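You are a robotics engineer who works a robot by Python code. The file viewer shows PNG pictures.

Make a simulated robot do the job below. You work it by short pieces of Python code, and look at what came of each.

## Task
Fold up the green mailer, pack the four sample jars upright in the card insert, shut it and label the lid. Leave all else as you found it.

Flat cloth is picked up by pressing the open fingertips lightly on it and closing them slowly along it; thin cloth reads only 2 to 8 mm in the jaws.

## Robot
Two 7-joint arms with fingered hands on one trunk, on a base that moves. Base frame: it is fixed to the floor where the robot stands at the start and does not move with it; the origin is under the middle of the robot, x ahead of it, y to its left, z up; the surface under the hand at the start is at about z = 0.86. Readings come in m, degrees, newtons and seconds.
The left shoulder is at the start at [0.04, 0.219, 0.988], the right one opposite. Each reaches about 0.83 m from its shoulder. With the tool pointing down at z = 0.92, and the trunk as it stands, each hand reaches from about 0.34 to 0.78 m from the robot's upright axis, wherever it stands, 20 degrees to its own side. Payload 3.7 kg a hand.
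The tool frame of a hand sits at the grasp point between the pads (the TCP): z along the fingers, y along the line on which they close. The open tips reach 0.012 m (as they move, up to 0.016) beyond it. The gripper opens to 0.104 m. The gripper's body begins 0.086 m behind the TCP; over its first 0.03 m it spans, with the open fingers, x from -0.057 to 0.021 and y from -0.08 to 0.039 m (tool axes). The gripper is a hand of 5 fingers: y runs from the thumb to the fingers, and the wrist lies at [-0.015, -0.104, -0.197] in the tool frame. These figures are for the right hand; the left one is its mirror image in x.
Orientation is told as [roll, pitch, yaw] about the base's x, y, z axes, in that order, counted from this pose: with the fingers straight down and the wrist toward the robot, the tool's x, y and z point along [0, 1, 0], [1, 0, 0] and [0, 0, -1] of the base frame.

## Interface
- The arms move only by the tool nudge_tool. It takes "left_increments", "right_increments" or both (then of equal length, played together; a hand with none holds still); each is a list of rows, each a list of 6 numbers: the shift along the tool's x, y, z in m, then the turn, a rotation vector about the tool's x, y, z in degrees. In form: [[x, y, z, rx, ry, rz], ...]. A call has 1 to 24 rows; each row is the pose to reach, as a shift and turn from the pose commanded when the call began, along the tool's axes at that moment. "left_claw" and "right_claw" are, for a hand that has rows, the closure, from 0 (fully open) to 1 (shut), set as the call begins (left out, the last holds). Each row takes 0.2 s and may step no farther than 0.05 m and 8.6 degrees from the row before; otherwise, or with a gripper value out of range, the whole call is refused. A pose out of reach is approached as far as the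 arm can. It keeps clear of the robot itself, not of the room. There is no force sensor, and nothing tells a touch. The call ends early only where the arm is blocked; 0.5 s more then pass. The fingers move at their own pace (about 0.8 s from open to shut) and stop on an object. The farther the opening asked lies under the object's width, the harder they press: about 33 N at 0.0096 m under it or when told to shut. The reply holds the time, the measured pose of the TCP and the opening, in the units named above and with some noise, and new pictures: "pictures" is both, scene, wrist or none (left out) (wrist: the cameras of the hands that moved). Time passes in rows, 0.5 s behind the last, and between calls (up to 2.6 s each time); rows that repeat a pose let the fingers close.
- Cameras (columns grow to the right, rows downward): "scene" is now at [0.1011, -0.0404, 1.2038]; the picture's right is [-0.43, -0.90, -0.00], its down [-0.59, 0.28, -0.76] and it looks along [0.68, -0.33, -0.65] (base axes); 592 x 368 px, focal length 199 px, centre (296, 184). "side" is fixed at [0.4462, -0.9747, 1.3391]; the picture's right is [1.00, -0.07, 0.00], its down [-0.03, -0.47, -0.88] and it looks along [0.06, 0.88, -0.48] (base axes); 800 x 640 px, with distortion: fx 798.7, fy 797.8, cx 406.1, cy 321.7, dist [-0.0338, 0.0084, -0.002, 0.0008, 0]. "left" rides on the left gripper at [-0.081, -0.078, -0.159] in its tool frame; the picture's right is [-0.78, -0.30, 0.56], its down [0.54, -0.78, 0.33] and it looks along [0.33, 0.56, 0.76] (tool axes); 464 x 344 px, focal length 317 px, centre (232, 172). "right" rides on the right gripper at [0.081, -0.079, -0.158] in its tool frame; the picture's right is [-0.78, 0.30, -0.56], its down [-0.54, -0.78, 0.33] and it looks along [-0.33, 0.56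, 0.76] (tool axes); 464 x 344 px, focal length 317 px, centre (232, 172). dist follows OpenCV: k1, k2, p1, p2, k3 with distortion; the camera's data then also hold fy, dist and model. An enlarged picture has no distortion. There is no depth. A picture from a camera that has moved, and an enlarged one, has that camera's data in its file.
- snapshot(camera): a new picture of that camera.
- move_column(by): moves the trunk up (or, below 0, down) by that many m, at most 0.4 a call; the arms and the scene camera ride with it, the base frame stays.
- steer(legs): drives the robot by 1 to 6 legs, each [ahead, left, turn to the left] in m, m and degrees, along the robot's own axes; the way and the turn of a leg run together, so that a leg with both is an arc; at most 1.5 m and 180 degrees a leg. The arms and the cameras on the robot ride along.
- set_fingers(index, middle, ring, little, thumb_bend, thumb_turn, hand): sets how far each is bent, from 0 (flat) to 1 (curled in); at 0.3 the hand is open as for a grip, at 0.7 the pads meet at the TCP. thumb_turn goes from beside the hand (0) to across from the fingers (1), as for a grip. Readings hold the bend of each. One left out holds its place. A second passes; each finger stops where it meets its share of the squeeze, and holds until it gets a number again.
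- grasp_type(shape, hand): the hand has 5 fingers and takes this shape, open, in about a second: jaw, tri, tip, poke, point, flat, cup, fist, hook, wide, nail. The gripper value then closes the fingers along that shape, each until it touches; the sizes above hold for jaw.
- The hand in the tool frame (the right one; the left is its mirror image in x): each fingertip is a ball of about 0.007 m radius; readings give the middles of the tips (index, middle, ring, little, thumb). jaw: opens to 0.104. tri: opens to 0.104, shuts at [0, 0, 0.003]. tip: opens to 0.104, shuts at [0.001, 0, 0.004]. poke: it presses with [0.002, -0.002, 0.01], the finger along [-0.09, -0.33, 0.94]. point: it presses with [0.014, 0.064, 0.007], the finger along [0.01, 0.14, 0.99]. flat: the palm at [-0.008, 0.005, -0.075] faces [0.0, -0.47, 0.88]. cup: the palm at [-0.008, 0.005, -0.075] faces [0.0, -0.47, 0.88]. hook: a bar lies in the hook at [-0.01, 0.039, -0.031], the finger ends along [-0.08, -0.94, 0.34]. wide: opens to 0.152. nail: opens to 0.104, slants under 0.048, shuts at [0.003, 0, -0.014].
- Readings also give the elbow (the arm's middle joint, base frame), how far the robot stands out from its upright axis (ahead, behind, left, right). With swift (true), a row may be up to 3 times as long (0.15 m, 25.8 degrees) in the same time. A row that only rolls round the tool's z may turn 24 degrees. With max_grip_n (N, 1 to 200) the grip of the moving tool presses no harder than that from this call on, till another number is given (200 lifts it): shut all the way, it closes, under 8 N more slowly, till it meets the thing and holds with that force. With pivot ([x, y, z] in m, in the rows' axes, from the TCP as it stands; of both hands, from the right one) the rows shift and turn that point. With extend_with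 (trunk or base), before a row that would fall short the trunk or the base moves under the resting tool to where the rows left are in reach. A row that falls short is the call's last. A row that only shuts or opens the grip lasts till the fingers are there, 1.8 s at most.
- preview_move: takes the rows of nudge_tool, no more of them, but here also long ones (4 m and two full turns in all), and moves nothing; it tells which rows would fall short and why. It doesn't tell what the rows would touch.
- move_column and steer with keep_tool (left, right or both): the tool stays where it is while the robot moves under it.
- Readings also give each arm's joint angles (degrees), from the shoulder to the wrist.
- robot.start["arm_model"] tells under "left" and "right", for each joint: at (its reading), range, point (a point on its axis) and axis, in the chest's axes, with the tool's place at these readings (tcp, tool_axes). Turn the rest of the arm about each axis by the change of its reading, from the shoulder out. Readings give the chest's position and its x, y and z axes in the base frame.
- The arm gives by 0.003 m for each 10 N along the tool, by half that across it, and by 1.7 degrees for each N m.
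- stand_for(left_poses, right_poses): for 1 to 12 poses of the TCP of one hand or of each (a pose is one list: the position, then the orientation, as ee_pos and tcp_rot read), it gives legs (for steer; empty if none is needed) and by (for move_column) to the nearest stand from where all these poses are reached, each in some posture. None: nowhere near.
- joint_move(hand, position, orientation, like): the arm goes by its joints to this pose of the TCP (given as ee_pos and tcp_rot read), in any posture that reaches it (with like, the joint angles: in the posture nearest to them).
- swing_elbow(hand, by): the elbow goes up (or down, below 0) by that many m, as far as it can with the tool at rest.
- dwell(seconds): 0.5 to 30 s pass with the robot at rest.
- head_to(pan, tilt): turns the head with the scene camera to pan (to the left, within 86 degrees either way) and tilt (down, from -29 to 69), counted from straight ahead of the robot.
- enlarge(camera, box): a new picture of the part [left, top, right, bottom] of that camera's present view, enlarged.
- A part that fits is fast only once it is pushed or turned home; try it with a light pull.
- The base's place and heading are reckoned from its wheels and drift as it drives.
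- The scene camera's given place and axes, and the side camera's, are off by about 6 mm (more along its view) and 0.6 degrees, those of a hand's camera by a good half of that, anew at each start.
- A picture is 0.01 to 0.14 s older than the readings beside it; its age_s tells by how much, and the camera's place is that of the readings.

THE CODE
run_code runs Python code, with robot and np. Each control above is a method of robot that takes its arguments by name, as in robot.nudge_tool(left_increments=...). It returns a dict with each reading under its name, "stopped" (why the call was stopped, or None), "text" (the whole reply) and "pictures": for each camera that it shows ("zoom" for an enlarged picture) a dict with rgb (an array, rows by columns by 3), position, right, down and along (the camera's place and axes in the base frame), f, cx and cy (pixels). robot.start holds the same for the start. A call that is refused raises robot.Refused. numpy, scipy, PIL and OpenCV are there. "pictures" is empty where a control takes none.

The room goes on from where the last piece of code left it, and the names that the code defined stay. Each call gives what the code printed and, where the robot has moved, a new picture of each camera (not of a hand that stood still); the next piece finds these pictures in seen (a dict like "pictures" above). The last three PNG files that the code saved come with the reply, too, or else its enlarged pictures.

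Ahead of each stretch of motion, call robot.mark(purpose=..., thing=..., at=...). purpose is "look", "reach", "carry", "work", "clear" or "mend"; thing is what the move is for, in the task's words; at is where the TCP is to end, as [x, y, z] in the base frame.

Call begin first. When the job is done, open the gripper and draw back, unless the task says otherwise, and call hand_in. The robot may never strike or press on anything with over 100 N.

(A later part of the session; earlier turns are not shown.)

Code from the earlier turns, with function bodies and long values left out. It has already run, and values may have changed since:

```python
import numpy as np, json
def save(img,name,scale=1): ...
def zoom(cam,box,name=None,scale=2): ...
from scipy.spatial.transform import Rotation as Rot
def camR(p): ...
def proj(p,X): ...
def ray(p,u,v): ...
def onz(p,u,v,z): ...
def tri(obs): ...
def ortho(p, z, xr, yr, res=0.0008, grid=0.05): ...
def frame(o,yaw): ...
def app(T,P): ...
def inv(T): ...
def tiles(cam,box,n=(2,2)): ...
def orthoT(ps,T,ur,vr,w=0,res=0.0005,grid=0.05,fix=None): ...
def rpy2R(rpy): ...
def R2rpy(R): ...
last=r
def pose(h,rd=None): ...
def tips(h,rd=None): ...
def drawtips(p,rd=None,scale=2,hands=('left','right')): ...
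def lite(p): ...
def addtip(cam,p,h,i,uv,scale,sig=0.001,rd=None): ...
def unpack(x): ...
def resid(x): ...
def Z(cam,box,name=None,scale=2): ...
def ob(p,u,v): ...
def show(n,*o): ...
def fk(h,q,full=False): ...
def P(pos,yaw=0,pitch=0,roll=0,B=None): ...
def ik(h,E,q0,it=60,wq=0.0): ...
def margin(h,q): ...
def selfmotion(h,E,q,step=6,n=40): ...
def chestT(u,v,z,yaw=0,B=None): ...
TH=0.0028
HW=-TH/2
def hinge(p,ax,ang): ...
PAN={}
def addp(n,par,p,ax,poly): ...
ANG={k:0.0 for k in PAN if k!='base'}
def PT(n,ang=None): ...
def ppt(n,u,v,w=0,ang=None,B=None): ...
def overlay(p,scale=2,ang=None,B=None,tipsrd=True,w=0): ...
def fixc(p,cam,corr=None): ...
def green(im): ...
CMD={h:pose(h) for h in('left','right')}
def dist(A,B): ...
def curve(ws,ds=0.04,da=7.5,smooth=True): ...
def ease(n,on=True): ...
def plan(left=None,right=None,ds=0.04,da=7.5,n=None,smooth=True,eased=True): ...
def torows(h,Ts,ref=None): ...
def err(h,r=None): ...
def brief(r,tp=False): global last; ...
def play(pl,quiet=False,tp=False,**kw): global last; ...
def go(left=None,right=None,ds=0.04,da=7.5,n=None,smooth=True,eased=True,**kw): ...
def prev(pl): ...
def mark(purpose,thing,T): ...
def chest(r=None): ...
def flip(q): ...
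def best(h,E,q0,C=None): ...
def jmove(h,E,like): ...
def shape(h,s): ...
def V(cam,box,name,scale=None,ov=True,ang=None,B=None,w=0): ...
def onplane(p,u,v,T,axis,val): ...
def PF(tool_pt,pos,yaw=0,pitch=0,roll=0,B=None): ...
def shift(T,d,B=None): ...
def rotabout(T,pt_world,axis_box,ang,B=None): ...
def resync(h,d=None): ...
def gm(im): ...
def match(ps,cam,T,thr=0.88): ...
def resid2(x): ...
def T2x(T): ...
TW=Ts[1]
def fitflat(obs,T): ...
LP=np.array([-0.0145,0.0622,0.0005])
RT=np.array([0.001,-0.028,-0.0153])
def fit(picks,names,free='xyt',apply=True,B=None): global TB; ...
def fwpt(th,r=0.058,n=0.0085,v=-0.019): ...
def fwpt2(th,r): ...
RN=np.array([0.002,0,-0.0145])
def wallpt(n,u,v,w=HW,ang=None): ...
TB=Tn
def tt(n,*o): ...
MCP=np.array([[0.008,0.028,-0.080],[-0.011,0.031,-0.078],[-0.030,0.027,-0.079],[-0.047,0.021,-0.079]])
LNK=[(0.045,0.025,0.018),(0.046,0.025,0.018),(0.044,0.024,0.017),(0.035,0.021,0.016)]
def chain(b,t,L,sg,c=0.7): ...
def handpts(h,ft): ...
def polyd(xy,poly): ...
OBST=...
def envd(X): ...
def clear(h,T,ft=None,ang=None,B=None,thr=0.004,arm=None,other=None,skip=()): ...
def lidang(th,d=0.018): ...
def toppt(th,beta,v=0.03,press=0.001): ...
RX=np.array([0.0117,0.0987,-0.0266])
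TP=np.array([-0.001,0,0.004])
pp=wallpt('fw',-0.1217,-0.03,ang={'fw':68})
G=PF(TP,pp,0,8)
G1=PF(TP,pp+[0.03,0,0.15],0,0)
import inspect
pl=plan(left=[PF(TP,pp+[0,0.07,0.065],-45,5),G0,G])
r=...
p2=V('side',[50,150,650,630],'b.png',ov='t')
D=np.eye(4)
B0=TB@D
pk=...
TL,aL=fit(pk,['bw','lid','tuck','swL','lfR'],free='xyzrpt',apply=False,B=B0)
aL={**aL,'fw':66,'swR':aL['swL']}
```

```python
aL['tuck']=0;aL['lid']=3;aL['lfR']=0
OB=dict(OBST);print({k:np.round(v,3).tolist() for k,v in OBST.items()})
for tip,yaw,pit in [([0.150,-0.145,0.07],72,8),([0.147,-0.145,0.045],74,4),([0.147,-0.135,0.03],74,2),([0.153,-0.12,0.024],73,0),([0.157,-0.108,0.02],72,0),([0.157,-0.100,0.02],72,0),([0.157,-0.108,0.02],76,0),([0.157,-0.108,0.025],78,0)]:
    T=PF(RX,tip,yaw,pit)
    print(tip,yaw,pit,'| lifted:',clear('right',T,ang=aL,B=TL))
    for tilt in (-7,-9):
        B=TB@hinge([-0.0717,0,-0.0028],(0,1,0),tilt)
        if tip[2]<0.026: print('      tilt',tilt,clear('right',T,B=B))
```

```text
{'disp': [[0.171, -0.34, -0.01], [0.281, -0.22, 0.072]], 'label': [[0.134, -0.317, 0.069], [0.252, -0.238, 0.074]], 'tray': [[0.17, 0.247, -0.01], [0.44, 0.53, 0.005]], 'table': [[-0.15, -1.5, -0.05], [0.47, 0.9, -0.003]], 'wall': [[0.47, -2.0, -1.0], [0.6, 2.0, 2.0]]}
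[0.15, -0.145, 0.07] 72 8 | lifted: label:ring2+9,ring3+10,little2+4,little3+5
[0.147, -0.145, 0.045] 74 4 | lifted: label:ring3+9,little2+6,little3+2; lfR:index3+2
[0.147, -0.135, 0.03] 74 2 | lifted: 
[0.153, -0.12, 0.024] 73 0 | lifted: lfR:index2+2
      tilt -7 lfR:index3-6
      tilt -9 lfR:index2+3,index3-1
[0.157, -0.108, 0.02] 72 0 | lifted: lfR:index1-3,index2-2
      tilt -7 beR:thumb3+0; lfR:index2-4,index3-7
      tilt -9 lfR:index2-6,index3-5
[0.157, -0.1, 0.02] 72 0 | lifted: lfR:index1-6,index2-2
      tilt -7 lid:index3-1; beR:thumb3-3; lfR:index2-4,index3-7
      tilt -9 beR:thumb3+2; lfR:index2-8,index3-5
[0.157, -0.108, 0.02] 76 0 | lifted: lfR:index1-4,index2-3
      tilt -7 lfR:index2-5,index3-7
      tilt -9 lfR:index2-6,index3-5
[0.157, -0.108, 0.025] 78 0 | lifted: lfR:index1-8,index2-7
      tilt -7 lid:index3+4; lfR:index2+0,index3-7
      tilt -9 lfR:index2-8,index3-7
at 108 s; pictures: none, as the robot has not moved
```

```python
def clrs(h,T,HP,ang=None,B=None,pans=None):
    Pp,R_,N_=HP;X=app(T,Pp);ds=envd(X)
    for n in (pans or PAN):
        d=PAN[n];L=app(inv((TB if B is None else B)@PT(n,ang)),X);ds[n]=np.hypot(polyd(L[:,:2],d['poly']),np.maximum(0,abs(L[:,2]-HW)-TH/2))
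    return {n:(d-R_).min() for n,d in ds.items()}
HPR=handpts('right',last['right_fingertips'])
from scipy.optimize import minimize
x=np.array([0.150,-0.14,71,10.])
for w in [0.085,0.07,0.055,0.045,0.035,0.025,0.018]:
    def f(x):
        c=clrs('right',PF(RX,[x[0],x[1],w],x[2],x[3]),HPR,aL,TL,['beR','lfR','lid','bw','iwR','swR'])
        c['label']-=0.003;c['disp']-=0.003
        return -min(min(c.values()),0.02)+0.00002*abs(x[2]-72)+0.00002*abs(x[3]-5)
    best_=None
    for k in range(4):
        s=minimize(lambda z:f(z*[0.01,0.01,5,5]),x/[0.01,0.01,5,5]+(np.random.randn(4)*0.5 if k else 0),method='Nelder-Mead',options=dict(maxfev=300,initial_simplex=None))
        if best_ is None or s.fun<best_.fun: best_=s
    x=best_.x*[0.01,0.01,5,5];T=PF(RX,[x[0],x[1],w],x[2],x[3])
    print(w,np.round(x,3),round(-best_.fun,4),clear('right',T,ang=aL,B=TL,thr=0.014))
```

```text
0.085 [ 0.267 -0.113 72.     5.   ] 0.02 
0.07 [ 0.274 -0.113 72.     5.   ] 0.02 
0.055 [ 0.297 -0.107 72.     5.   ] 0.02 
0.045 [ 0.309 -0.099 72.     5.   ] 0.02 
0.035 [ 0.322 -0.099 72.     5.   ] 0.02 
0.025 [ 0.433 -0.11  72.    -0.   ] 0.0199 
0.018 [ 0.341 -1.975 71.995 -0.   ] 0.0199
at 108 s; pictures: none, as the robot has not moved
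```

```python
import itertools
for w in [0.085,0.07,0.055,0.045,0.035,0.025,0.018]:
    res=[]
    for u,v,yaw,pit in itertools.product([0.135,0.141,0.147,0.153],[-0.125,-0.135,-0.145,-0.155],[66,70,74,78],[-3,3,9]):
        c=clrs('right',PF(RX,[u,v,w],yaw,pit),HPR,aL,TL,['beR','lfR'])
        c['label']-=0.003;c['disp']-=0.003
        res.append((round(min(c.values()),4),u,v,yaw,pit))
    res.sort(reverse=True);print(w,res[:4])
```

```text
0.085 [(np.float64(0.0262), 0.147, -0.155, 66, -3), (np.float64(0.0253), 0.153, -0.155, 66, -3), (np.float64(0.025), 0.147, -0.155, 70, -3), (np.float64(0.0239), 0.147, -0.155, 78, -3)]
0.07 [(np.float64(0.0144), 0.141, -0.155, 66, -3), (np.float64(0.0143), 0.141, -0.155, 70, -3), (np.float64(0.0142), 0.147, -0.155, 66, -3), (np.float64(0.0134), 0.147, -0.155, 70, -3)]
0.055 [(np.float64(0.0073), 0.135, -0.155, 66, 9), (np.float64(0.007), 0.135, -0.155, 66, 3), (np.float64(0.0068), 0.135, -0.155, 66, -3), (np.float64(0.006), 0.141, -0.155, 66, -3)]
0.045 [(np.float64(0.0083), 0.135, -0.155, 66, 3), (np.float64(0.0083), 0.135, -0.155, 66, -3), (np.float64(0.006), 0.135, -0.145, 70, 3), (np.float64(0.0056), 0.141, -0.155, 66, 3)]
0.035 [(np.float64(0.0094), 0.141, -0.145, 66, -3), (np.float64(0.0092), 0.135, -0.155, 66, -3), (np.float64(0.0089), 0.141, -0.135, 74, 3), (np.float64(0.0085), 0.141, -0.135, 78, 3)]
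0.025 [(np.float64(0.0127), 0.141, -0.135, 78, -3), (np.float64(0.0122), 0.141, -0.135, 74, -3), (np.float64(0.0112), 0.141, -0.145, 66, -3), (np.float64(0.0107), 0.147, -0.135, 66, -3)]
0.018 [(np.float64(0.0133), 0.141, -0.135, 78, -3), (np.float64(0.0128), 0.135, -0.135, 78, -3), (np.float64(0.0126), 0.147, -0.135, 66, -3), (np.float64(0.0125), 0.141, -0.125, 78, -3)]
at 108 s; pictures: none, as the robot has not moved
```

```python
ent=[PF(RX,[0.140,-0.150,0.075],67,7),PF(RX,[0.135,-0.152,0.05],66,3),PF(RX,[0.138,-0.142,0.03],69,0),PF(RX,[0.146,-0.122,0.018],72,-2)]
pl=plan(right=ent,ds=0.02)
for T in pl['right']: print(np.round(app(inv(TB)@T,RX),3),clear('right',T,ang=aL,B=TL,thr=0.008))
prev(pl)
def bwpose(th,v,yaw,pit,n=0.0092,s=0.157,roll=0):
    a={'bw':th,'lid':lidang(th)}
    return PF(RX,app(PT('lid',a),[s,v,HW-n]),yaw,pit,roll),a
for th,v,yaw,pit,n in [(22,-0.108,72,-1,0.018),(30,-0.106,73,2,0.016),(45,-0.10,76,4,0.0135),(60,-0.095,80,5,0.011),(75,-0.09,85,5,0.0095),(90,-0.086,92,5,0.0085),(105,-0.086,97,5,0.0085),(120,-0.086,100,0,0.0085),(136,-0.086,100,-3,0.0085)]:
    T,a=bwpose(th,v,yaw,pit,n)
    print(th,round(a['lid'],1),np.round(app(inv(TB)@T,RX),3),clear('right',T,ang=a,thr=0.003))
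```

```text
[ 0.15  -0.14   0.093] 
[ 0.142 -0.148  0.081] 
[ 0.136 -0.152  0.063] label:little2+12; beR:index2+8,index3+7
[ 0.135 -0.149  0.042] beR:index1+7,index2+7
[ 0.139 -0.138  0.027] 
[ 0.144 -0.128  0.02 ] 
[ 0.146 -0.122  0.018] 
7 rows; every row is in reach
right fingertips at the last pose, as now bent (base frame): [[0.428, -0.44, 0.88], [0.389, -0.539, 0.915], [0.401, -0.549, 0.92], [0.41, -0.556, 0.925], [0.386, -0.493, 0.882]]
22 4.1 [ 0.158 -0.108  0.016] lfR:index2-6,index3-2
30 5.3 [ 0.154 -0.106  0.03 ] beR:thumb3+3; lfR:index1+3,index2-8,index3-3
45 6.7 [ 0.141 -0.1    0.052] lfR:index1-4,index2-8,index3-4
60 8.1 [ 0.122 -0.095  0.069] lid:index3+1; lfR:index1-8,index2-8,index3-3
75 9.6 [ 0.1   -0.09   0.081] lid:index2+3,index3+0; lfR:index1-7,index2-3,index3-0,palm+2
90 11.1 [ 0.077 -0.086  0.085] lid:index3+0; lfR:index2+2,index3+2
105 12.6 [ 0.054 -0.086  0.084] lid:index3+0
120 14.0 [ 0.032 -0.086  0.076] lid:index3+0
136 15.6 [ 0.012 -0.086  0.062] lid:index3+0
at 108 s; pictures: scene, side
```

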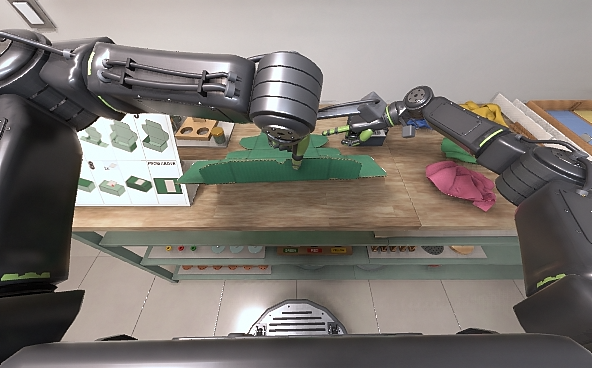

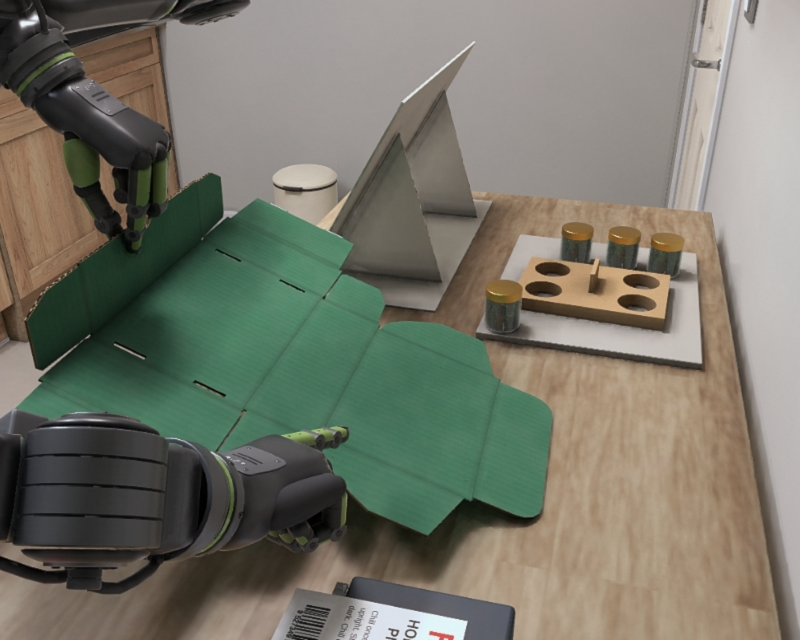

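```python
e=err('right')[0];resync('right',e*0.8)
pl=plan(right=ent,ds=0.02)
mark('reach','green mailer',ent[-1])
r=play(pl,tp=True)
p2=V('side',[100,330,560,640],'b.png',ov=True,ang=aL,B=TL)
```

```text
t=109.5 stop=None chest z 1.172
 left [-0.062  -0.0319  0.1993] rpy [-0.2 -0.2  0.1] err(mm,deg) [-1.5 -2.9  0.3] [-0.2 -0.2  0.1] gap 0.0004 tip q [ 105.   18.  -86.  121.   71. -100.  104.] elb [-0.11  0.27  0.39]
    bend [0.71, 1.0, 1.0, 1.0, 0.67, 1.0] tips(tool) [[-0.0019, 0.0018, 0.0032], [0.009, -0.0029, -0.0581], [0.025, -0.0037, -0.0656], [0.0375, -0.0064, -0.0713], [0.0003, -0.0101, 0.0021]]
    tips(box) [[-0.0602, -0.0338, 0.1961], [-0.0651, -0.0227, 0.2574], [-0.066, -0.0067, 0.2648], [-0.0687, 0.0058, 0.2704], [-0.0721, -0.0316, 0.1972]]
 right [ 0.1275 -0.2184 -0.0042] rpy [ 0.1  2.  72. ] err(mm,deg) [1.2 1.9 0.9] [0.  0.1 0. ] gap 0.0525 fingers q [ 78.  32. -89.  56. 116. -60. -63.] elb [-0.17 -0.39  0.25]
    bend [0.0, 1.0, 1.0, 1.0, 0.98, 0.87] tips(tool) [[0.0117, 0.0987, -0.0266], [-0.01, -0.0073, -0.0577], [-0.0249, -0.0094, -0.0615], [-0.0368, -0.0096, -0.0661], [0.0175, 0.0301, -0.0266]]
    tips(box) [[0.1472, -0.1201, 0.019], [0.1355, -0.2266, 0.0537], [0.1491, -0.233, 0.0575], [0.1604, -0.2368, 0.0621], [0.1205, -0.1835, 0.0214]]
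at 109 s; pictures: scene, right, side, b.png
```

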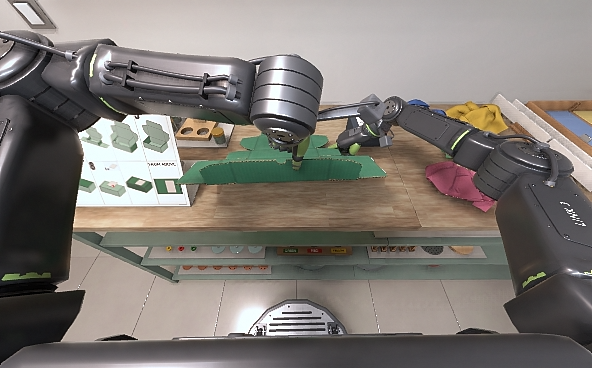

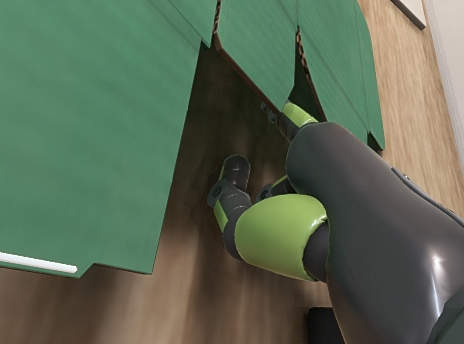

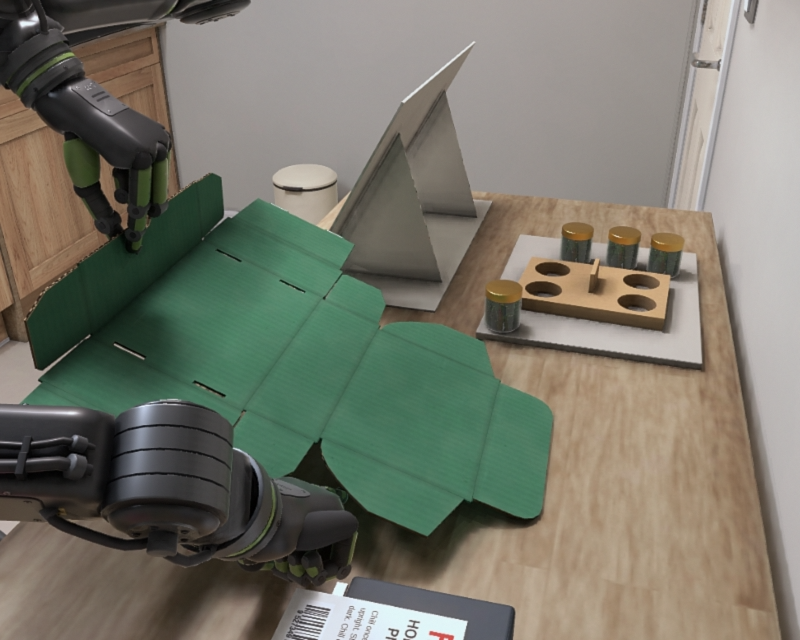

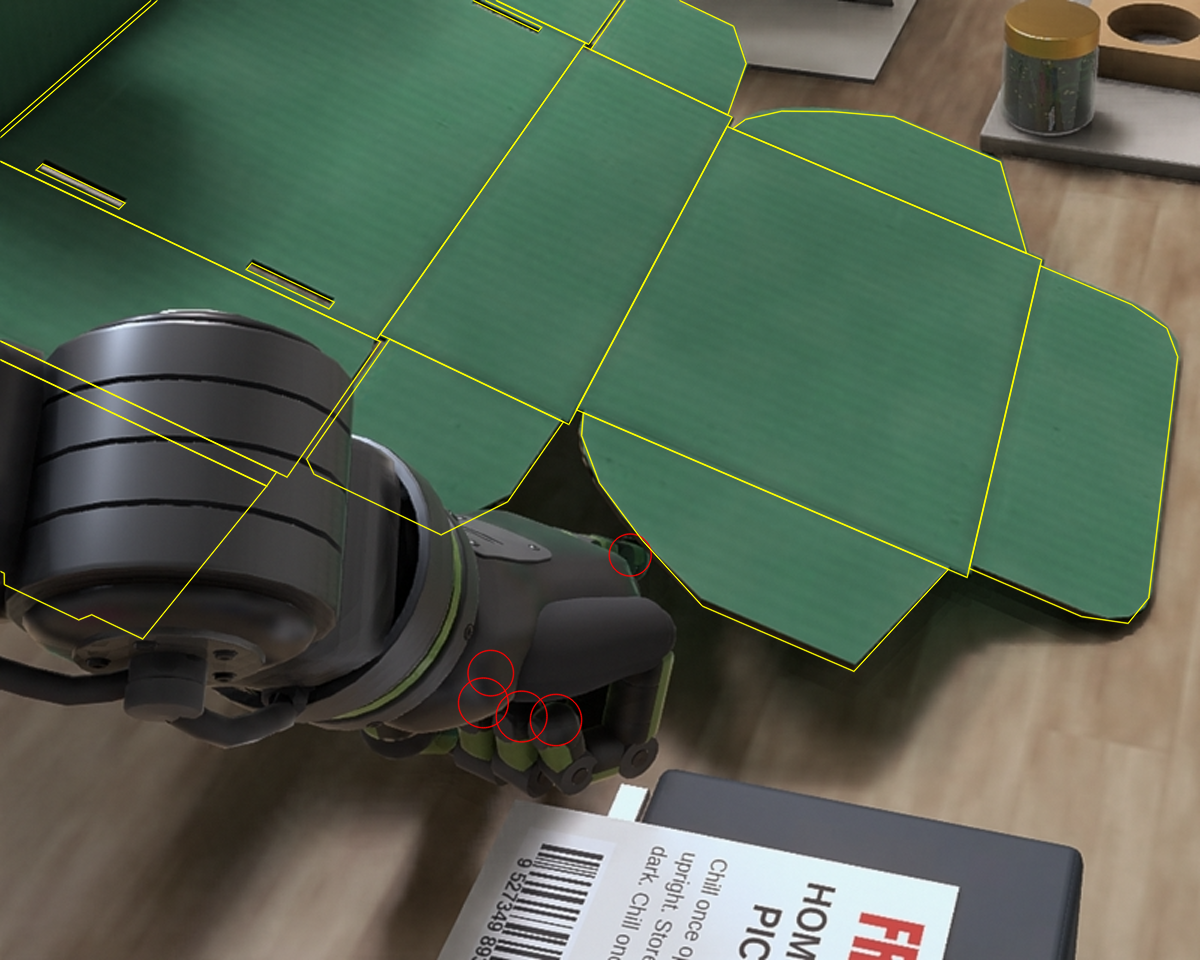

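```python
RS=PF(RX,[0.160,-0.104,0.015],76,0)
for tilt in (-8,-10,-12):
    B=TB@hinge([-0.0717,0,-0.0028],(0,1,0),tilt);print(tilt,clear('right',RS,B=B,thr=0.004))
Gd=shift(G,[0.002,0.001,-0.001])
pl=plan(left=[PF(TP,pp+[0.007,0,0.06],0,4),Gd],ds=0.028)
N=len(pl['left']);cv_=curve([CMD['right'],RS])[0]
pl['right']=[cv_(min(1,(i+1)/(N*0.6))) for i in range(N)]
print(N)
mark('carry','green mailer',Gd)
r=play(pl,tp=True)
p2=V('side',[50,200,650,640],'b.png',ov='t')
```

```text
-8 lfR:index2-8,index3-4
-10 lfR:index1+2,index2-4
-12 lfR:index1+2,index2+2
7
t=111.4 stop=None chest z 1.171
 left [-0.0908 -0.0283  0.0513] rpy [-0.3 -8.3  0. ] err(mm,deg) [-1.8 -0.3  3.4] [-0.3 -0.3 -0. ] gap 0.0009 tip q [  90.   12. -107.  130.   41. -102.  123.] elb [-0.08  0.24  0.3 ]
    bend [0.71, 1.0, 1.0, 1.0, 0.66, 1.0] tips(tool) [[-0.0013, 0.0001, 0.0023], [0.009, -0.0029, -0.0581], [0.025, -0.0037, -0.0656], [0.0375, -0.0064, -0.0713], [-0.0013, -0.0104, 0.0028]]
    tips(box) [[-0.0903, -0.0296, 0.049], [-0.102, -0.019, 0.1083], [-0.1039, -0.003, 0.1155], [-0.1074, 0.0096, 0.1207], [-0.1007, -0.0296, 0.047]]
 right [ 0.147  -0.2018 -0.0131] rpy [ 0.2 -0.1 76.1] err(mm,deg) [-0.5  0.8 -1.5] [0.1 0.2 0.1] gap 0.0444 fingers q [ 76.  24. -86.  41. 118. -66. -73.] elb [-0.15 -0.35  0.24]
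    bend [0.08, 1.0, 1.0, 1.0, 0.98, 0.87] tips(tool) [[0.0108, 0.089, -0.0186], [-0.01, -0.0073, -0.0577], [-0.0249, -0.0094, -0.0615], [-0.0368, -0.0096, -0.0661], [0.0175, 0.0301, -0.0266]]
    tips(box) [[0.1579, -0.1129, 0.0057], [0.1551, -0.2115, 0.0445], [0.1691, -0.2171, 0.0483], [0.1806, -0.2202, 0.0528], [0.1373, -0.1685, 0.0136]]
at 111 s; pictures: scene, right, left, side, b.png
```

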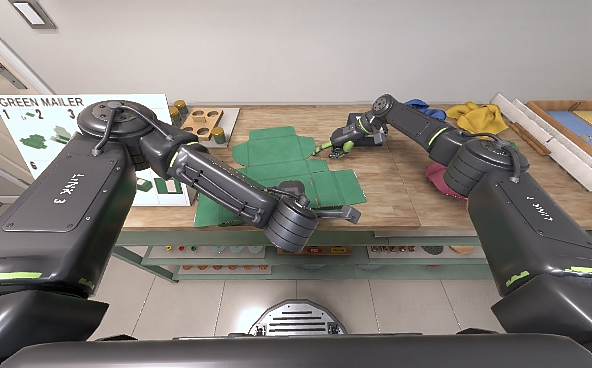

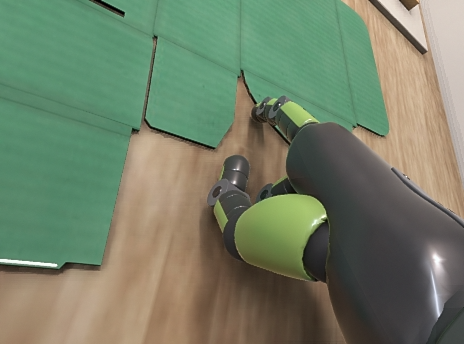

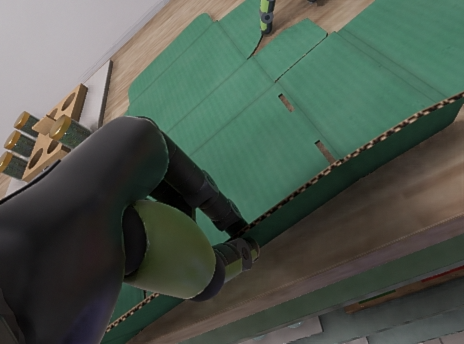

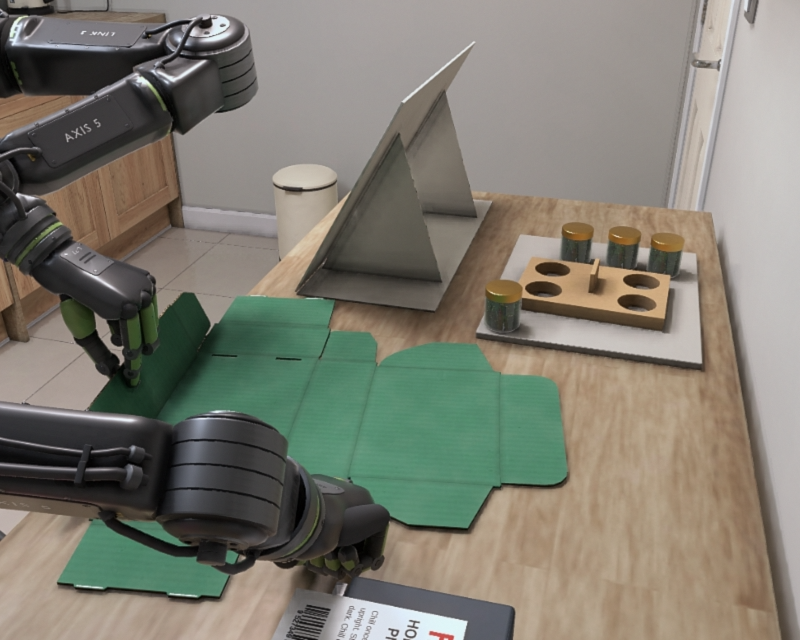

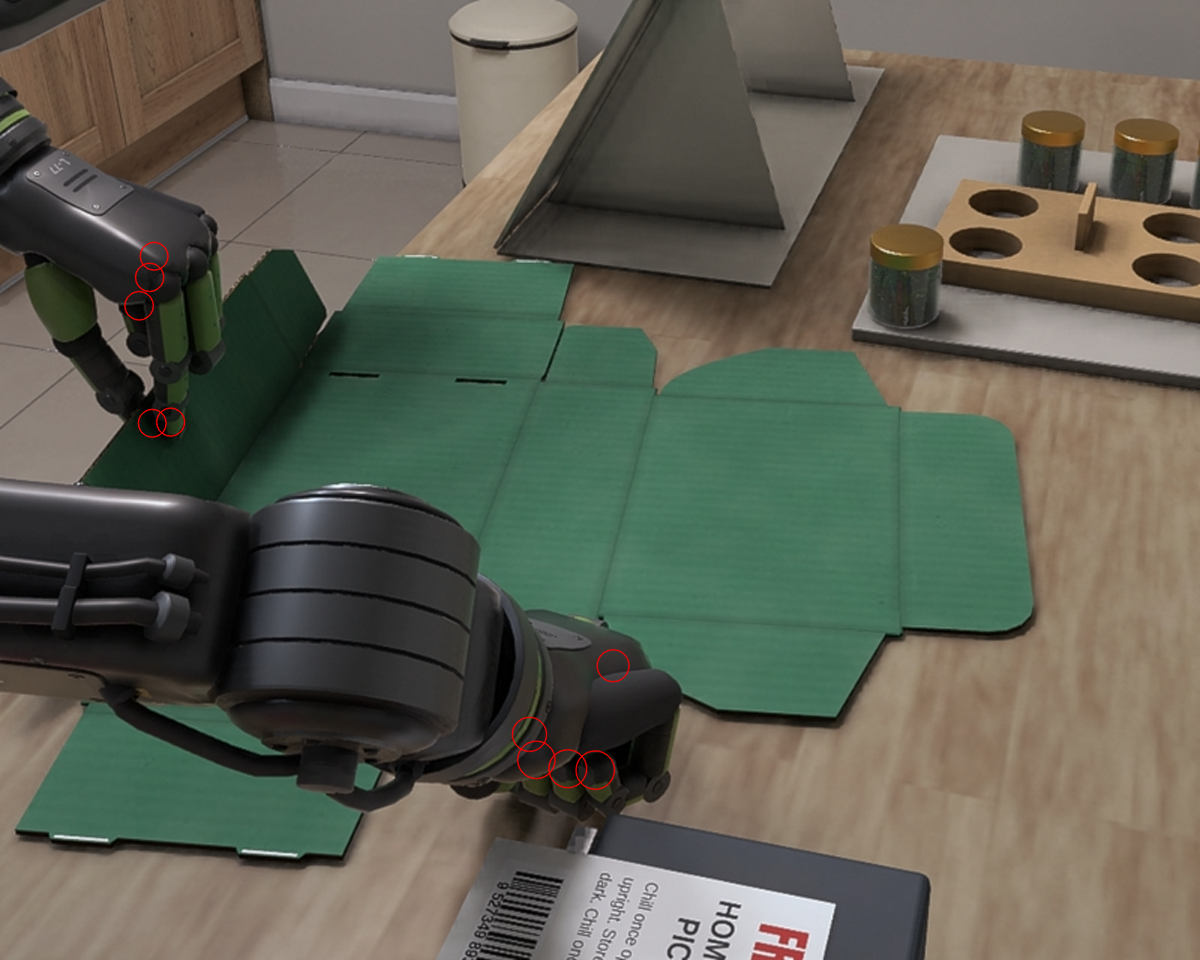

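```python
p3=V('right',[200,50,340,190],'a.png',ov=False,scale=2.5)
p4=V('left',[200,0,340,100],'c.png',ov=False,scale=2.5)
pk=[(p2,481,381,'base',0.038,0.1021,0),(p2,354,375,'base',-0.038,0.1021,0),(p2,543,380,'base',0.0735,0.1065,0),(p2,885,634,'lid',0.2729,-0.0971,0),(p2,836,716,'lfR',0.2523,-0.1561,0),(p2,719,711,'lfR',0.2022,-0.1561,0),
(p2,902,633,'lid',0.2796,-0.0926,0),(p2,900,412,'lid',0.2796,0.0926,0),(p2,378,257,'iwL',-0.0659,0.2493,0),(p2,573,265,'iwL',0.0659,0.2493,0),(p2,16,830,'iwR',-0.0659,-0.2493,0),(p2,343,855,'iwR',0.0659,-0.2493,0)]
T_,a_=fit(pk,['bw'],free='xyzrpt',apply=False)
save(overlay(p2,1.5,a_,T_),'b.png')
print(robot.snapshot(camera='right')['text'])
```

```text
base {'x': np.float64(-0.0079), 'y': np.float64(0.0089), 'z': np.float64(0.0008), 'r': np.float64(0.017), 'p': np.float64(-0.1367), 't': np.float64(5.608)} in TW [-0.0505  0.0348  8.7964] {'bw': -0.5} res mm [-0.  -0.8 -0.3 -1.  -0.2 -0.7  0.3 -0.3  0.2  2.1  0.2  0.5 -0.7 -2.4 -0.4  0.1  0.4  0.7  0.3  1.  -0.   0.1  0.1  0.3]
taken
at 111 s; pictures: a.png, c.png, b.png
```

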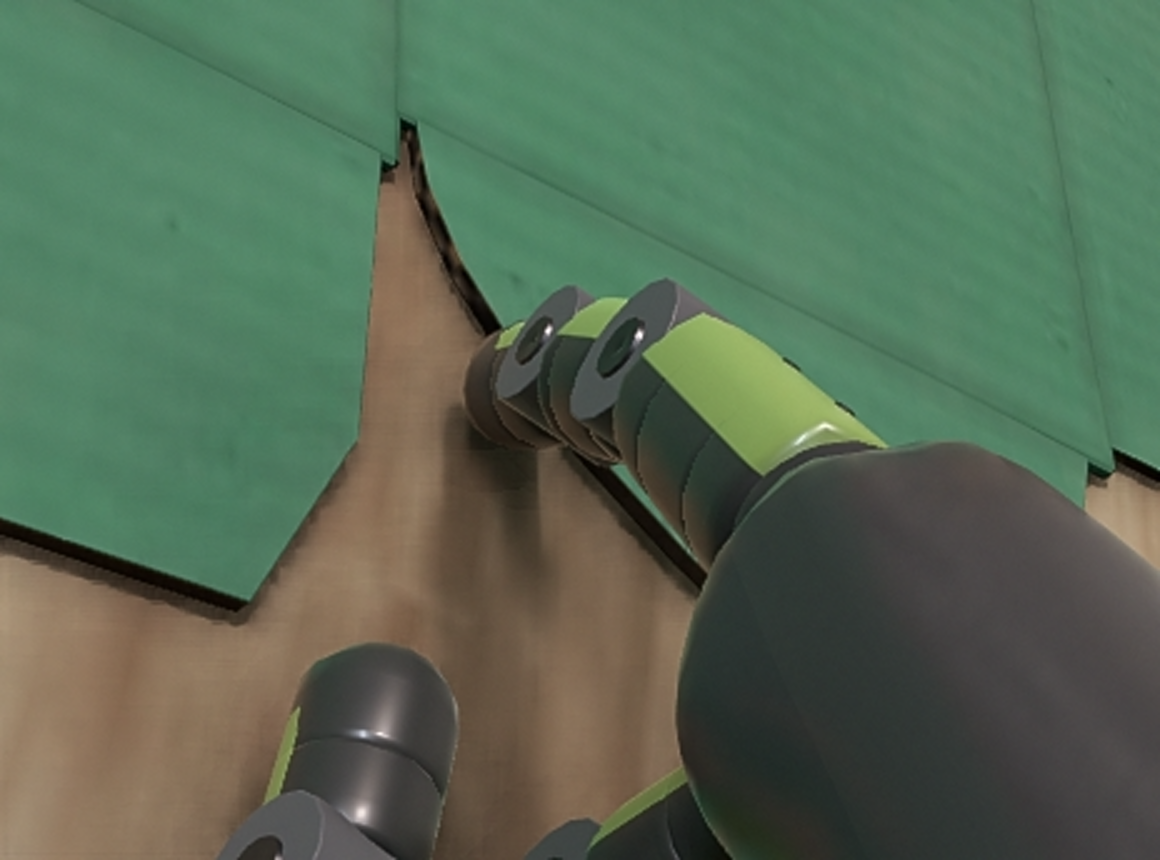

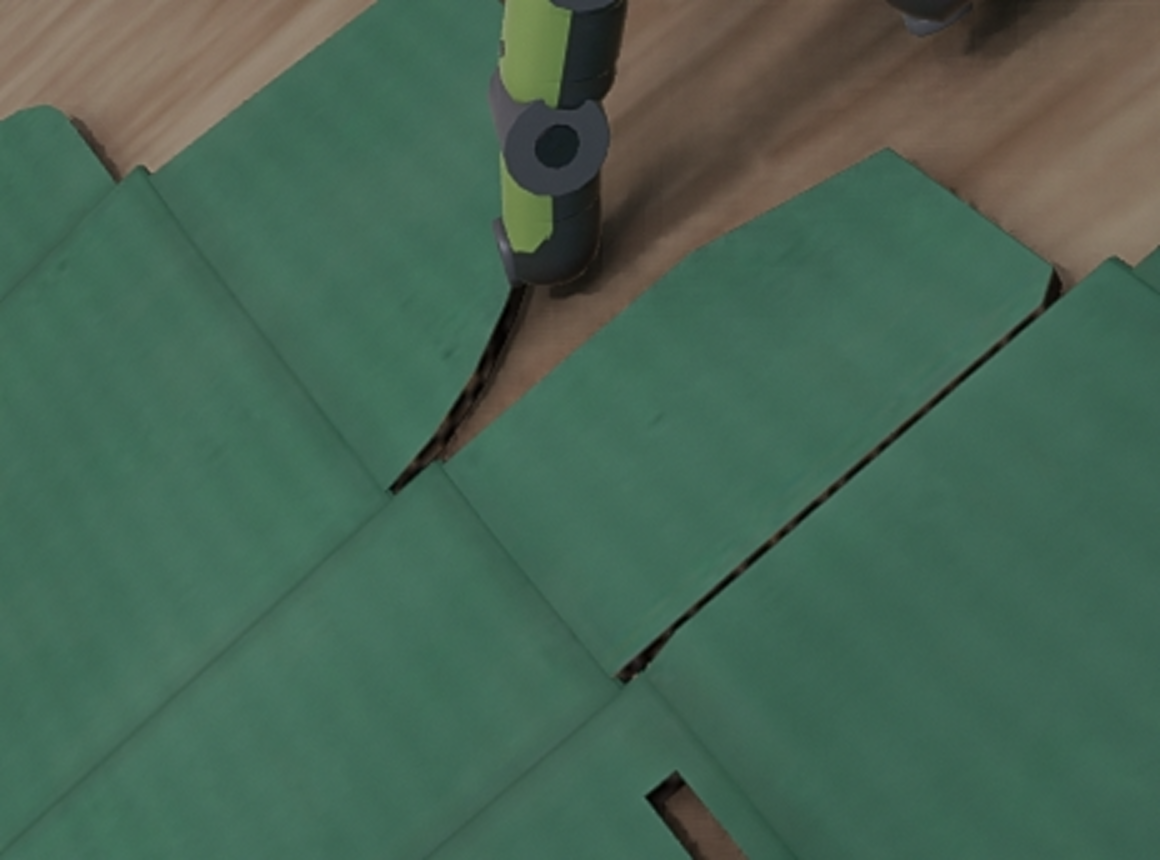

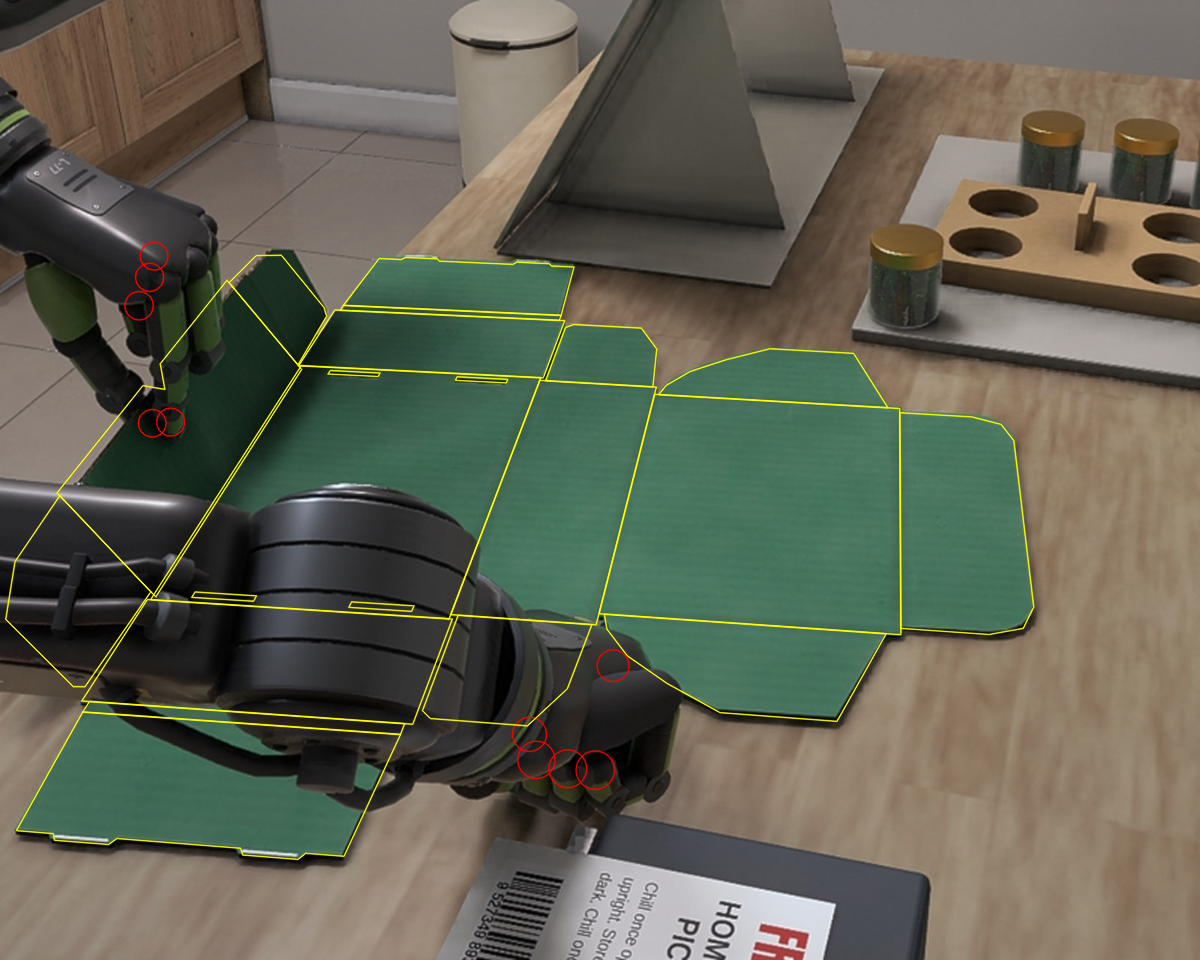

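```python
r=robot.dwell(seconds=0.5);brief(r,True)
p1=V('scene',[200,100,420,240],'a.png',ov=True,B=T_)
```

```text
t=111.9 stop=None chest z 1.171
 left [-0.091  -0.028   0.0512] rpy [-0.3 -8.3  0. ] err(mm,deg) [-2.   0.   3.3] [-0.3 -0.3 -0. ] gap 0.0010 tip q [  90.   12. -107.  130.   41. -102.  123.] elb [-0.08  0.24  0.3 ]
    bend [0.71, 1.0, 1.0, 1.0, 0.66, 1.0] tips(tool) [[-0.0036, 0.0, 0.0032], [0.009, -0.0029, -0.0581], [0.025, -0.0037, -0.0656], [0.0375, -0.0064, -0.0713], [-0.0015, -0.0107, 0.003]]
    tips(box) [[-0.0905, -0.0316, 0.048], [-0.1022, -0.0187, 0.1082], [-0.1041, -0.0026, 0.1154], [-0.1076, 0.0099, 0.1206], [-0.1011, -0.0295, 0.0467]]
 right [ 0.1469 -0.2019 -0.013 ] rpy [ 0.2 -0.2 76.1] err(mm,deg) [-0.6  0.7 -1.4] [0.2 0.1 0.1] gap 0.0520 fingers q [ 76.  24. -86.  41. 119. -66. -73.] elb [-0.15 -0.35  0.24]
    bend [0.0, 1.0, 1.0, 1.0, 0.98, 0.87] tips(tool) [[0.012, 0.0972, -0.026], [-0.01, -0.0073, -0.0577], [-0.0249, -0.0094, -0.0615], [-0.0368, -0.0096, -0.0661], [0.0175, 0.0301, -0.0266]]
    tips(box) [[0.1587, -0.1047, 0.0134], [0.155, -0.2116, 0.0446], [0.169, -0.2172, 0.0484], [0.1805, -0.2203, 0.0529], [0.1372, -0.1686, 0.0138]]
at 112 s; pictures: scene, right, side, a.png
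```

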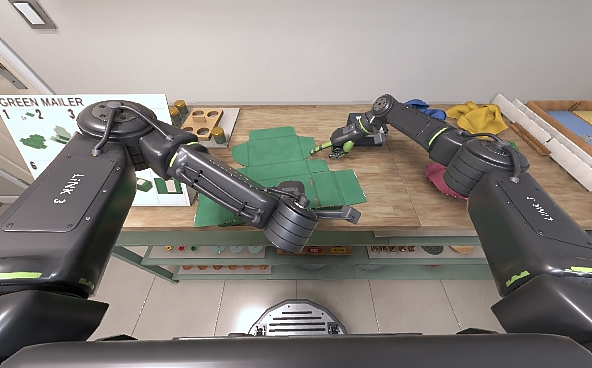

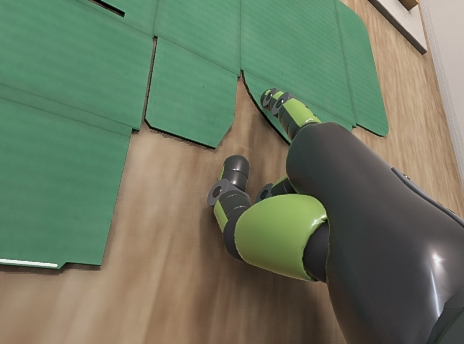

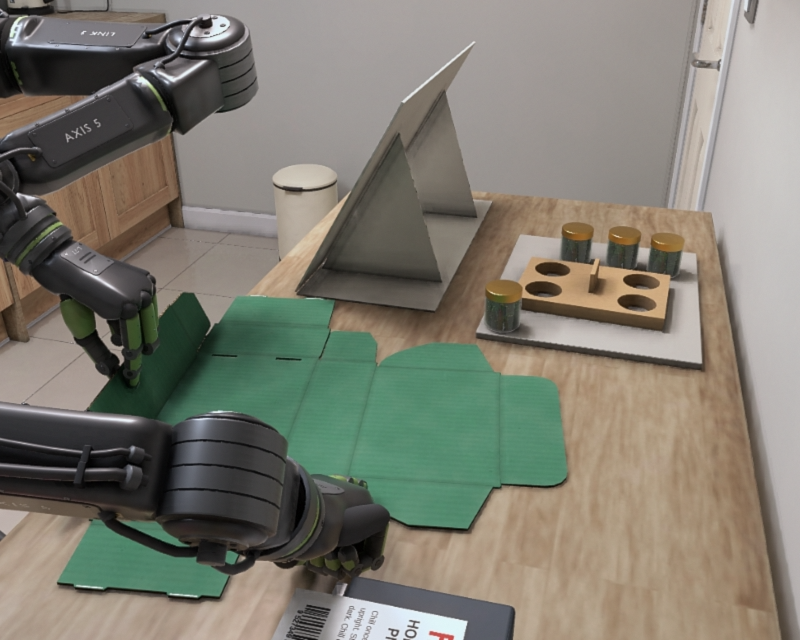

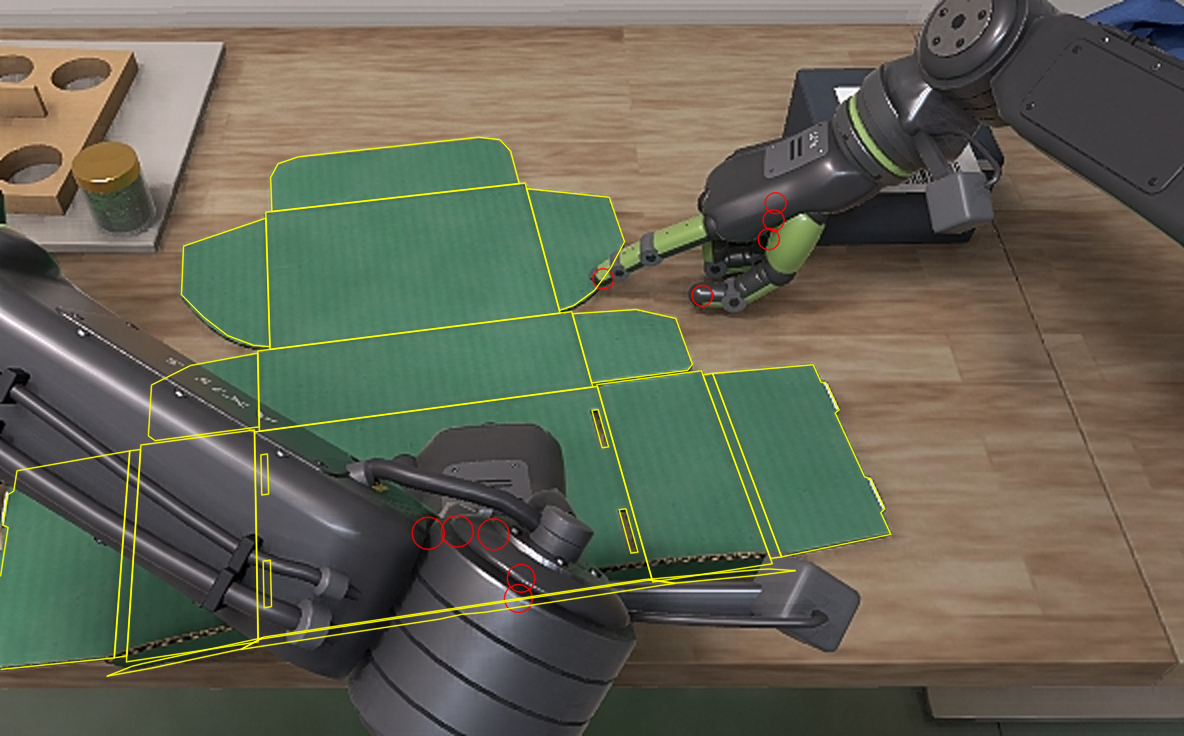

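```python
D=inv(TB)@T_;TB=TB@frame([D[0,3],D[1,3],0],np.degrees(np.arctan2(D[1,0],D[0,0]))) if 'yaw' in inspect.getsource(frame) or True else TB
print(np.round(T2x(inv(TW)@TB),4))
print([j['range'] for j in robot.start['arm_model']['right']['joints']] if 'joints' in robot.start['arm_model']['right'] else robot.start['arm_model']['right'])
print(MCP,LNK,LP,RT,RN)
```

```text
[-0.0505  0.0348  8.7964]
{'at': [113.57, 64.89, -53.17, 100.19, 88.52, -115.21, 33.07], 'range': [[-66.0, 170.0], [-23.0, 147.0], [-147.0, 147.0], [2.0, 144.0], [-164.0, 164.0], [-115.0, 115.0], [-172.0, 172.0]], 'point': [[0.0392, -0.1492, 0.0008], [0.0392, -0.2177, 0.0009], [0.0762, -0.3038, 0.0172], [0.171, -0.498, 0.0721], [0.2128, -0.4682, 0.153], [0.2822, -0.3695, 0.3113], [0.3154, -0.3696, 0.2674]], 'axis': [[0.0, -1.0, 0.0015], [0.4006, -0.0014, -0.9162], [0.3888, -0.9053, 0.1713], [-0.818, -0.2536, 0.5164], [0.3485, 0.4956, 0.7955], [0.4363, -0.837, 0.3303], [0.6021, -0.0012, -0.7984]], 'slides': [False, False, False, False, False, False, False], 'tcp': [0.3867, -0.3548, 0.1141], 'tool_axes': [[-0.0007, 1.0, -0.002], [1.0, 0.0007, 0.0004], [0.0004, -0.002, -1.0]]}
[[ 0.008  0.028 -0.08 ]
 [-0.011  0.031 -0.078]
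 [-0.03   0.027 -0.079]
 [-0.047  0.021 -0.079]] [(0.045, 0.025, 0.018), (0.046, 0.025, 0.018), (0.044, 0.024, 0.017), (0.035, 0.021, 0.016)] [-0.0145  0.0622  0.0005] [ 0.001  -0.028  -0.0153] [ 0.002   0.     -0.0145]
at 112 s; pictures: none, as the robot has not moved
```

```python
ANG['fw']=66
def PZ(tp,pos,az,e,psi,B=None):
    T=P(pos,az,90-e,0,B);T[:3,:3]=T[:3,:3]@Rot.from_euler('z',psi,degrees=True).as_matrix();T[:3,3]-=T[:3,:3]@np.asarray(tp,float);return T
RP=np.array([0.0145,0.0622,0.0005])
ftP=np.array(last['right_fingertips']);ftP[0]=RP
TBn=TW@frame([-0.047,0.022,0],0)   # where the blank should land
def qtrack(h,Ts,q0=None):
    q=np.array(last[h+'_joint angles'] if q0 is None else q0);C=inv(chest());out=[]
    for T in Ts:
        q,e=ik(h,C@T,q);out.append((q.copy(),e))
    return out
q0=np.array([76,24,-86,41,119,-66,100.])
for az,e,psi in [(90,-8,180),(80,-8,180),(70,-8,180),(80,-14,170),(80,0,160),(80,-8,150)]:
    T=PZ(RP,[0.152,-0.098,0.014],az,e,psi,TBn);b,m=best('right',T,q0)
    B=TBn@hinge([-0.0717,0,-0.0028],(0,1,0),-6.2)
    print(az,e,psi,None if b is None else np.round(b),round(m,3),'|',clear('right',T,ftP,B=B,arm=b,thr=0.006))
```

```text
90 -8 180 [ 61.  30. -60.  54. 123. -72.  96.] 41.137 | lid:index3+1; beR:index1+6; lfR:index2-3,index3-1
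80 -8 180 [ 51.  33. -48.  69. 110. -63. 110.] 51.597 | bw:index3+5; lid:index3+1; beR:index1-2,index2-0,index3+5,middle1+5; lfR:index2-2,index3-1
70 -8 180 [ 52.  40. -59.  81. 110. -46. 122.] 49.603 | bw:index2+4,index3+4; lid:index3+1; beR:index1-9,index2-8,index3+3; lfR:index2-2,index3-1
80 -14 170 [ 40.  33. -38.  75. 106. -58. 101.] 55.775 | bw:index3+6; lid:index3+1; beR:index1-6,index2-1,index3+6,palm-5,middle1-7,ring1-6,little1-0; swR:palm+0,little1-1; stR:little1+3,palm+0; iwR:palm+2; lfR:index2-0,index3+0
80 0 160 [ 47.  38. -50.  87.  90. -50. 114.] 57.219 | bw:index2+5,index3+4; lid:index3+1; beR:index1-5,index2-4,index3+4,ring1+6; lfR:index2-4,index3-3
80 -8 150 [ 32.  35. -36.  89.  90. -44.  98.] 55.203 | table:ring1+5,palm+2,little1+2; bw:index2+5,index3+5; lid:index3+1; beR:index1-9,index2-5,index3+4,palm-14,middle1-9,middle2+6,ring1-9,ring2+3,little1-4,little2-2; swR:ring1+2,palm-15,little1-9,little2-2; stR:palm-7,little1+5; iwR:palm-2; lfR:index2-1,index3-0
at 112 s; pictures: none, as the robot has not moved
```

```python
HPP=handpts('right',ftP)
def clv(T,HP,ang,B,pans):
    Pp,R_,N_=HP;X=app(T,Pp);ds=envd(X)
    for n in pans:
        d=PAN[n];L=app(inv(B@PT(n,ang)),X);ds[n]=np.hypot(polyd(L[:,:2],d['poly']),np.maximum(0,abs(L[:,2]-HW)-TH/2))
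    return {n:d-R_ for n,d in ds.items()}
def bwT(x,th,B):
    a={'bw':th,'lid':0.6*lidang(th) if th>0 else 0}
    return PZ(RP,app(PT('lid',a),[x[3]/1000,x[4]/1000,HW-0.0084]),x[0],x[1],x[2],B),a
def cost(x,th,B,xp,full=False):
    T,a=bwT(x,th,B);c=clv(T,HPP,a,B,['bw','lid','beR','lfR','swR','iwR','feR','fw']);N_=HPP[2];pen=0
    for n,d in c.items():
        th_=np.full(len(d),0.016 if n in('label','disp') else 0.007)
        if n in('bw','lid','beR','lfR'): th_[N_=='index3']=-0.0005;th_[N_=='index2']=0.001;th_[N_=='index1']=0.003
        pen+=(max(0,(th_-d).max())*1000)**2
    load=-(B@PT('lid',a))[:3,2];fb=T[:3,:3]@np.array([0,0.99,-0.14]);k=load@fb
    pen+=(max(0,0.55-k)*10)**2+(max(0,x[3]-160)*0.3)**2+(max(0,-96-x[4])*0.3)**2+(max(0,x[0]-100)*0.15)**2+(max(0,146-x[3]))**2
    sm=np.sum(((x-xp)/[12,12,25,8,8])**2)
    return (pen,k) if full else pen+sm
x=np.array([90,-16,178,153,-98.]);XS={};q=q0
for th in [15,30,45,60,75,90,105,120,136]:
    xp=x-np.array([0,-3,14,0,0])*(th>15)
    s=minimize(cost,xp,args=(th,TBn,xp),method='Powell',options=dict(maxfev=700,xtol=0.05,ftol=0.003));x=s.x;XS[th]=x
    T,a=bwT(x,th,TBn);q,e=ik('right',inv(chest())@T,q)
    print(th,np.round(x),np.round(cost(x,th,TBn,xp,True),2),np.round(app(inv(TBn)@T,RP),3),np.round(q),round(e,4),clear('right',T,ftP,ang=a,B=TBn,arm=q,thr=0.005))
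```

```text
15 [ 96. -14. 173. 152. -99.] [3.72 0.98] [ 0.152 -0.099  0.012] [ 64.  29. -70.  45. 139. -75.  76.] 0.0 lid:index3+0; lfR:index2-0,index3+0
30 [ 99. -12. 158. 152. -99.] [3.36 0.97] [ 0.146 -0.099  0.032] [ 60.  38. -68.  63. 137. -62.  68.] 0.0 lid:index3+0; lfR:index2-1,index3-0
45 [102.  -9. 143. 151. -99.] [3.6  0.97] [ 0.134 -0.099  0.05 ] [ 55.  43. -64.  75. 135. -52.  59.] 0.0001 lid:index3+0; lfR:index2-1,index3+0
60 [103.  -7. 129. 151. -99.] [4.21 0.96] [ 0.118 -0.099  0.065] [ 47.  47. -60.  85. 134. -43.  47.] 0.0001 lid:index3+0; lfR:index2-1,index3-0
75 [104.   1. 114. 146. -99.] [1.79 0.96] [ 0.099 -0.099  0.069] [ 40.  50. -55.  92. 132. -36.  31.] 0.0001 bw:index3+2; lid:index3+0; beR:index2+4,index3+4; lfR:index2+0,index3-0
90 [103.   3. 100. 146. -99.] [1.63 0.96] [ 0.079 -0.099  0.074] [ 28.  49. -46.  96. 135. -33.  11.] 0.0 bw:index3+2; lid:index3+0; beR:index1+4,index2+4,index3+4; lfR:index2+0,index3-0
105 [ 100.    9.   85.  146. -100.] [2.42 0.96] [ 0.059 -0.1    0.073] [ 18.  45. -37.  97. 135. -33. -10.] 0.0002 bw:index3+2; lid:index3+0; beR:index2+5,index3+4; lfR:index2-0,index3-0
120 [ 92.  19.  70. 146. -98.] [5.22 0.95] [ 0.041 -0.098  0.067] [ 11.  45. -32. 103. 129. -26. -24.] 0.0001 bw:index3+2; lid:index3+0; beR:index3+5; lfR:index1+4,index2-1,index3-0,thumb3+5
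136 [ 81.  30.  47. 158. -97.] [21.4   0.97] [ 0.012 -0.097  0.063] [  1.  41. -24. 107. 123. -25. -47.] 0.0 lid:index3+0; lfR:index1-2,index2+1,index3+0,thumb3+2
at 112 s; pictures: none, as the robot has not moved
```

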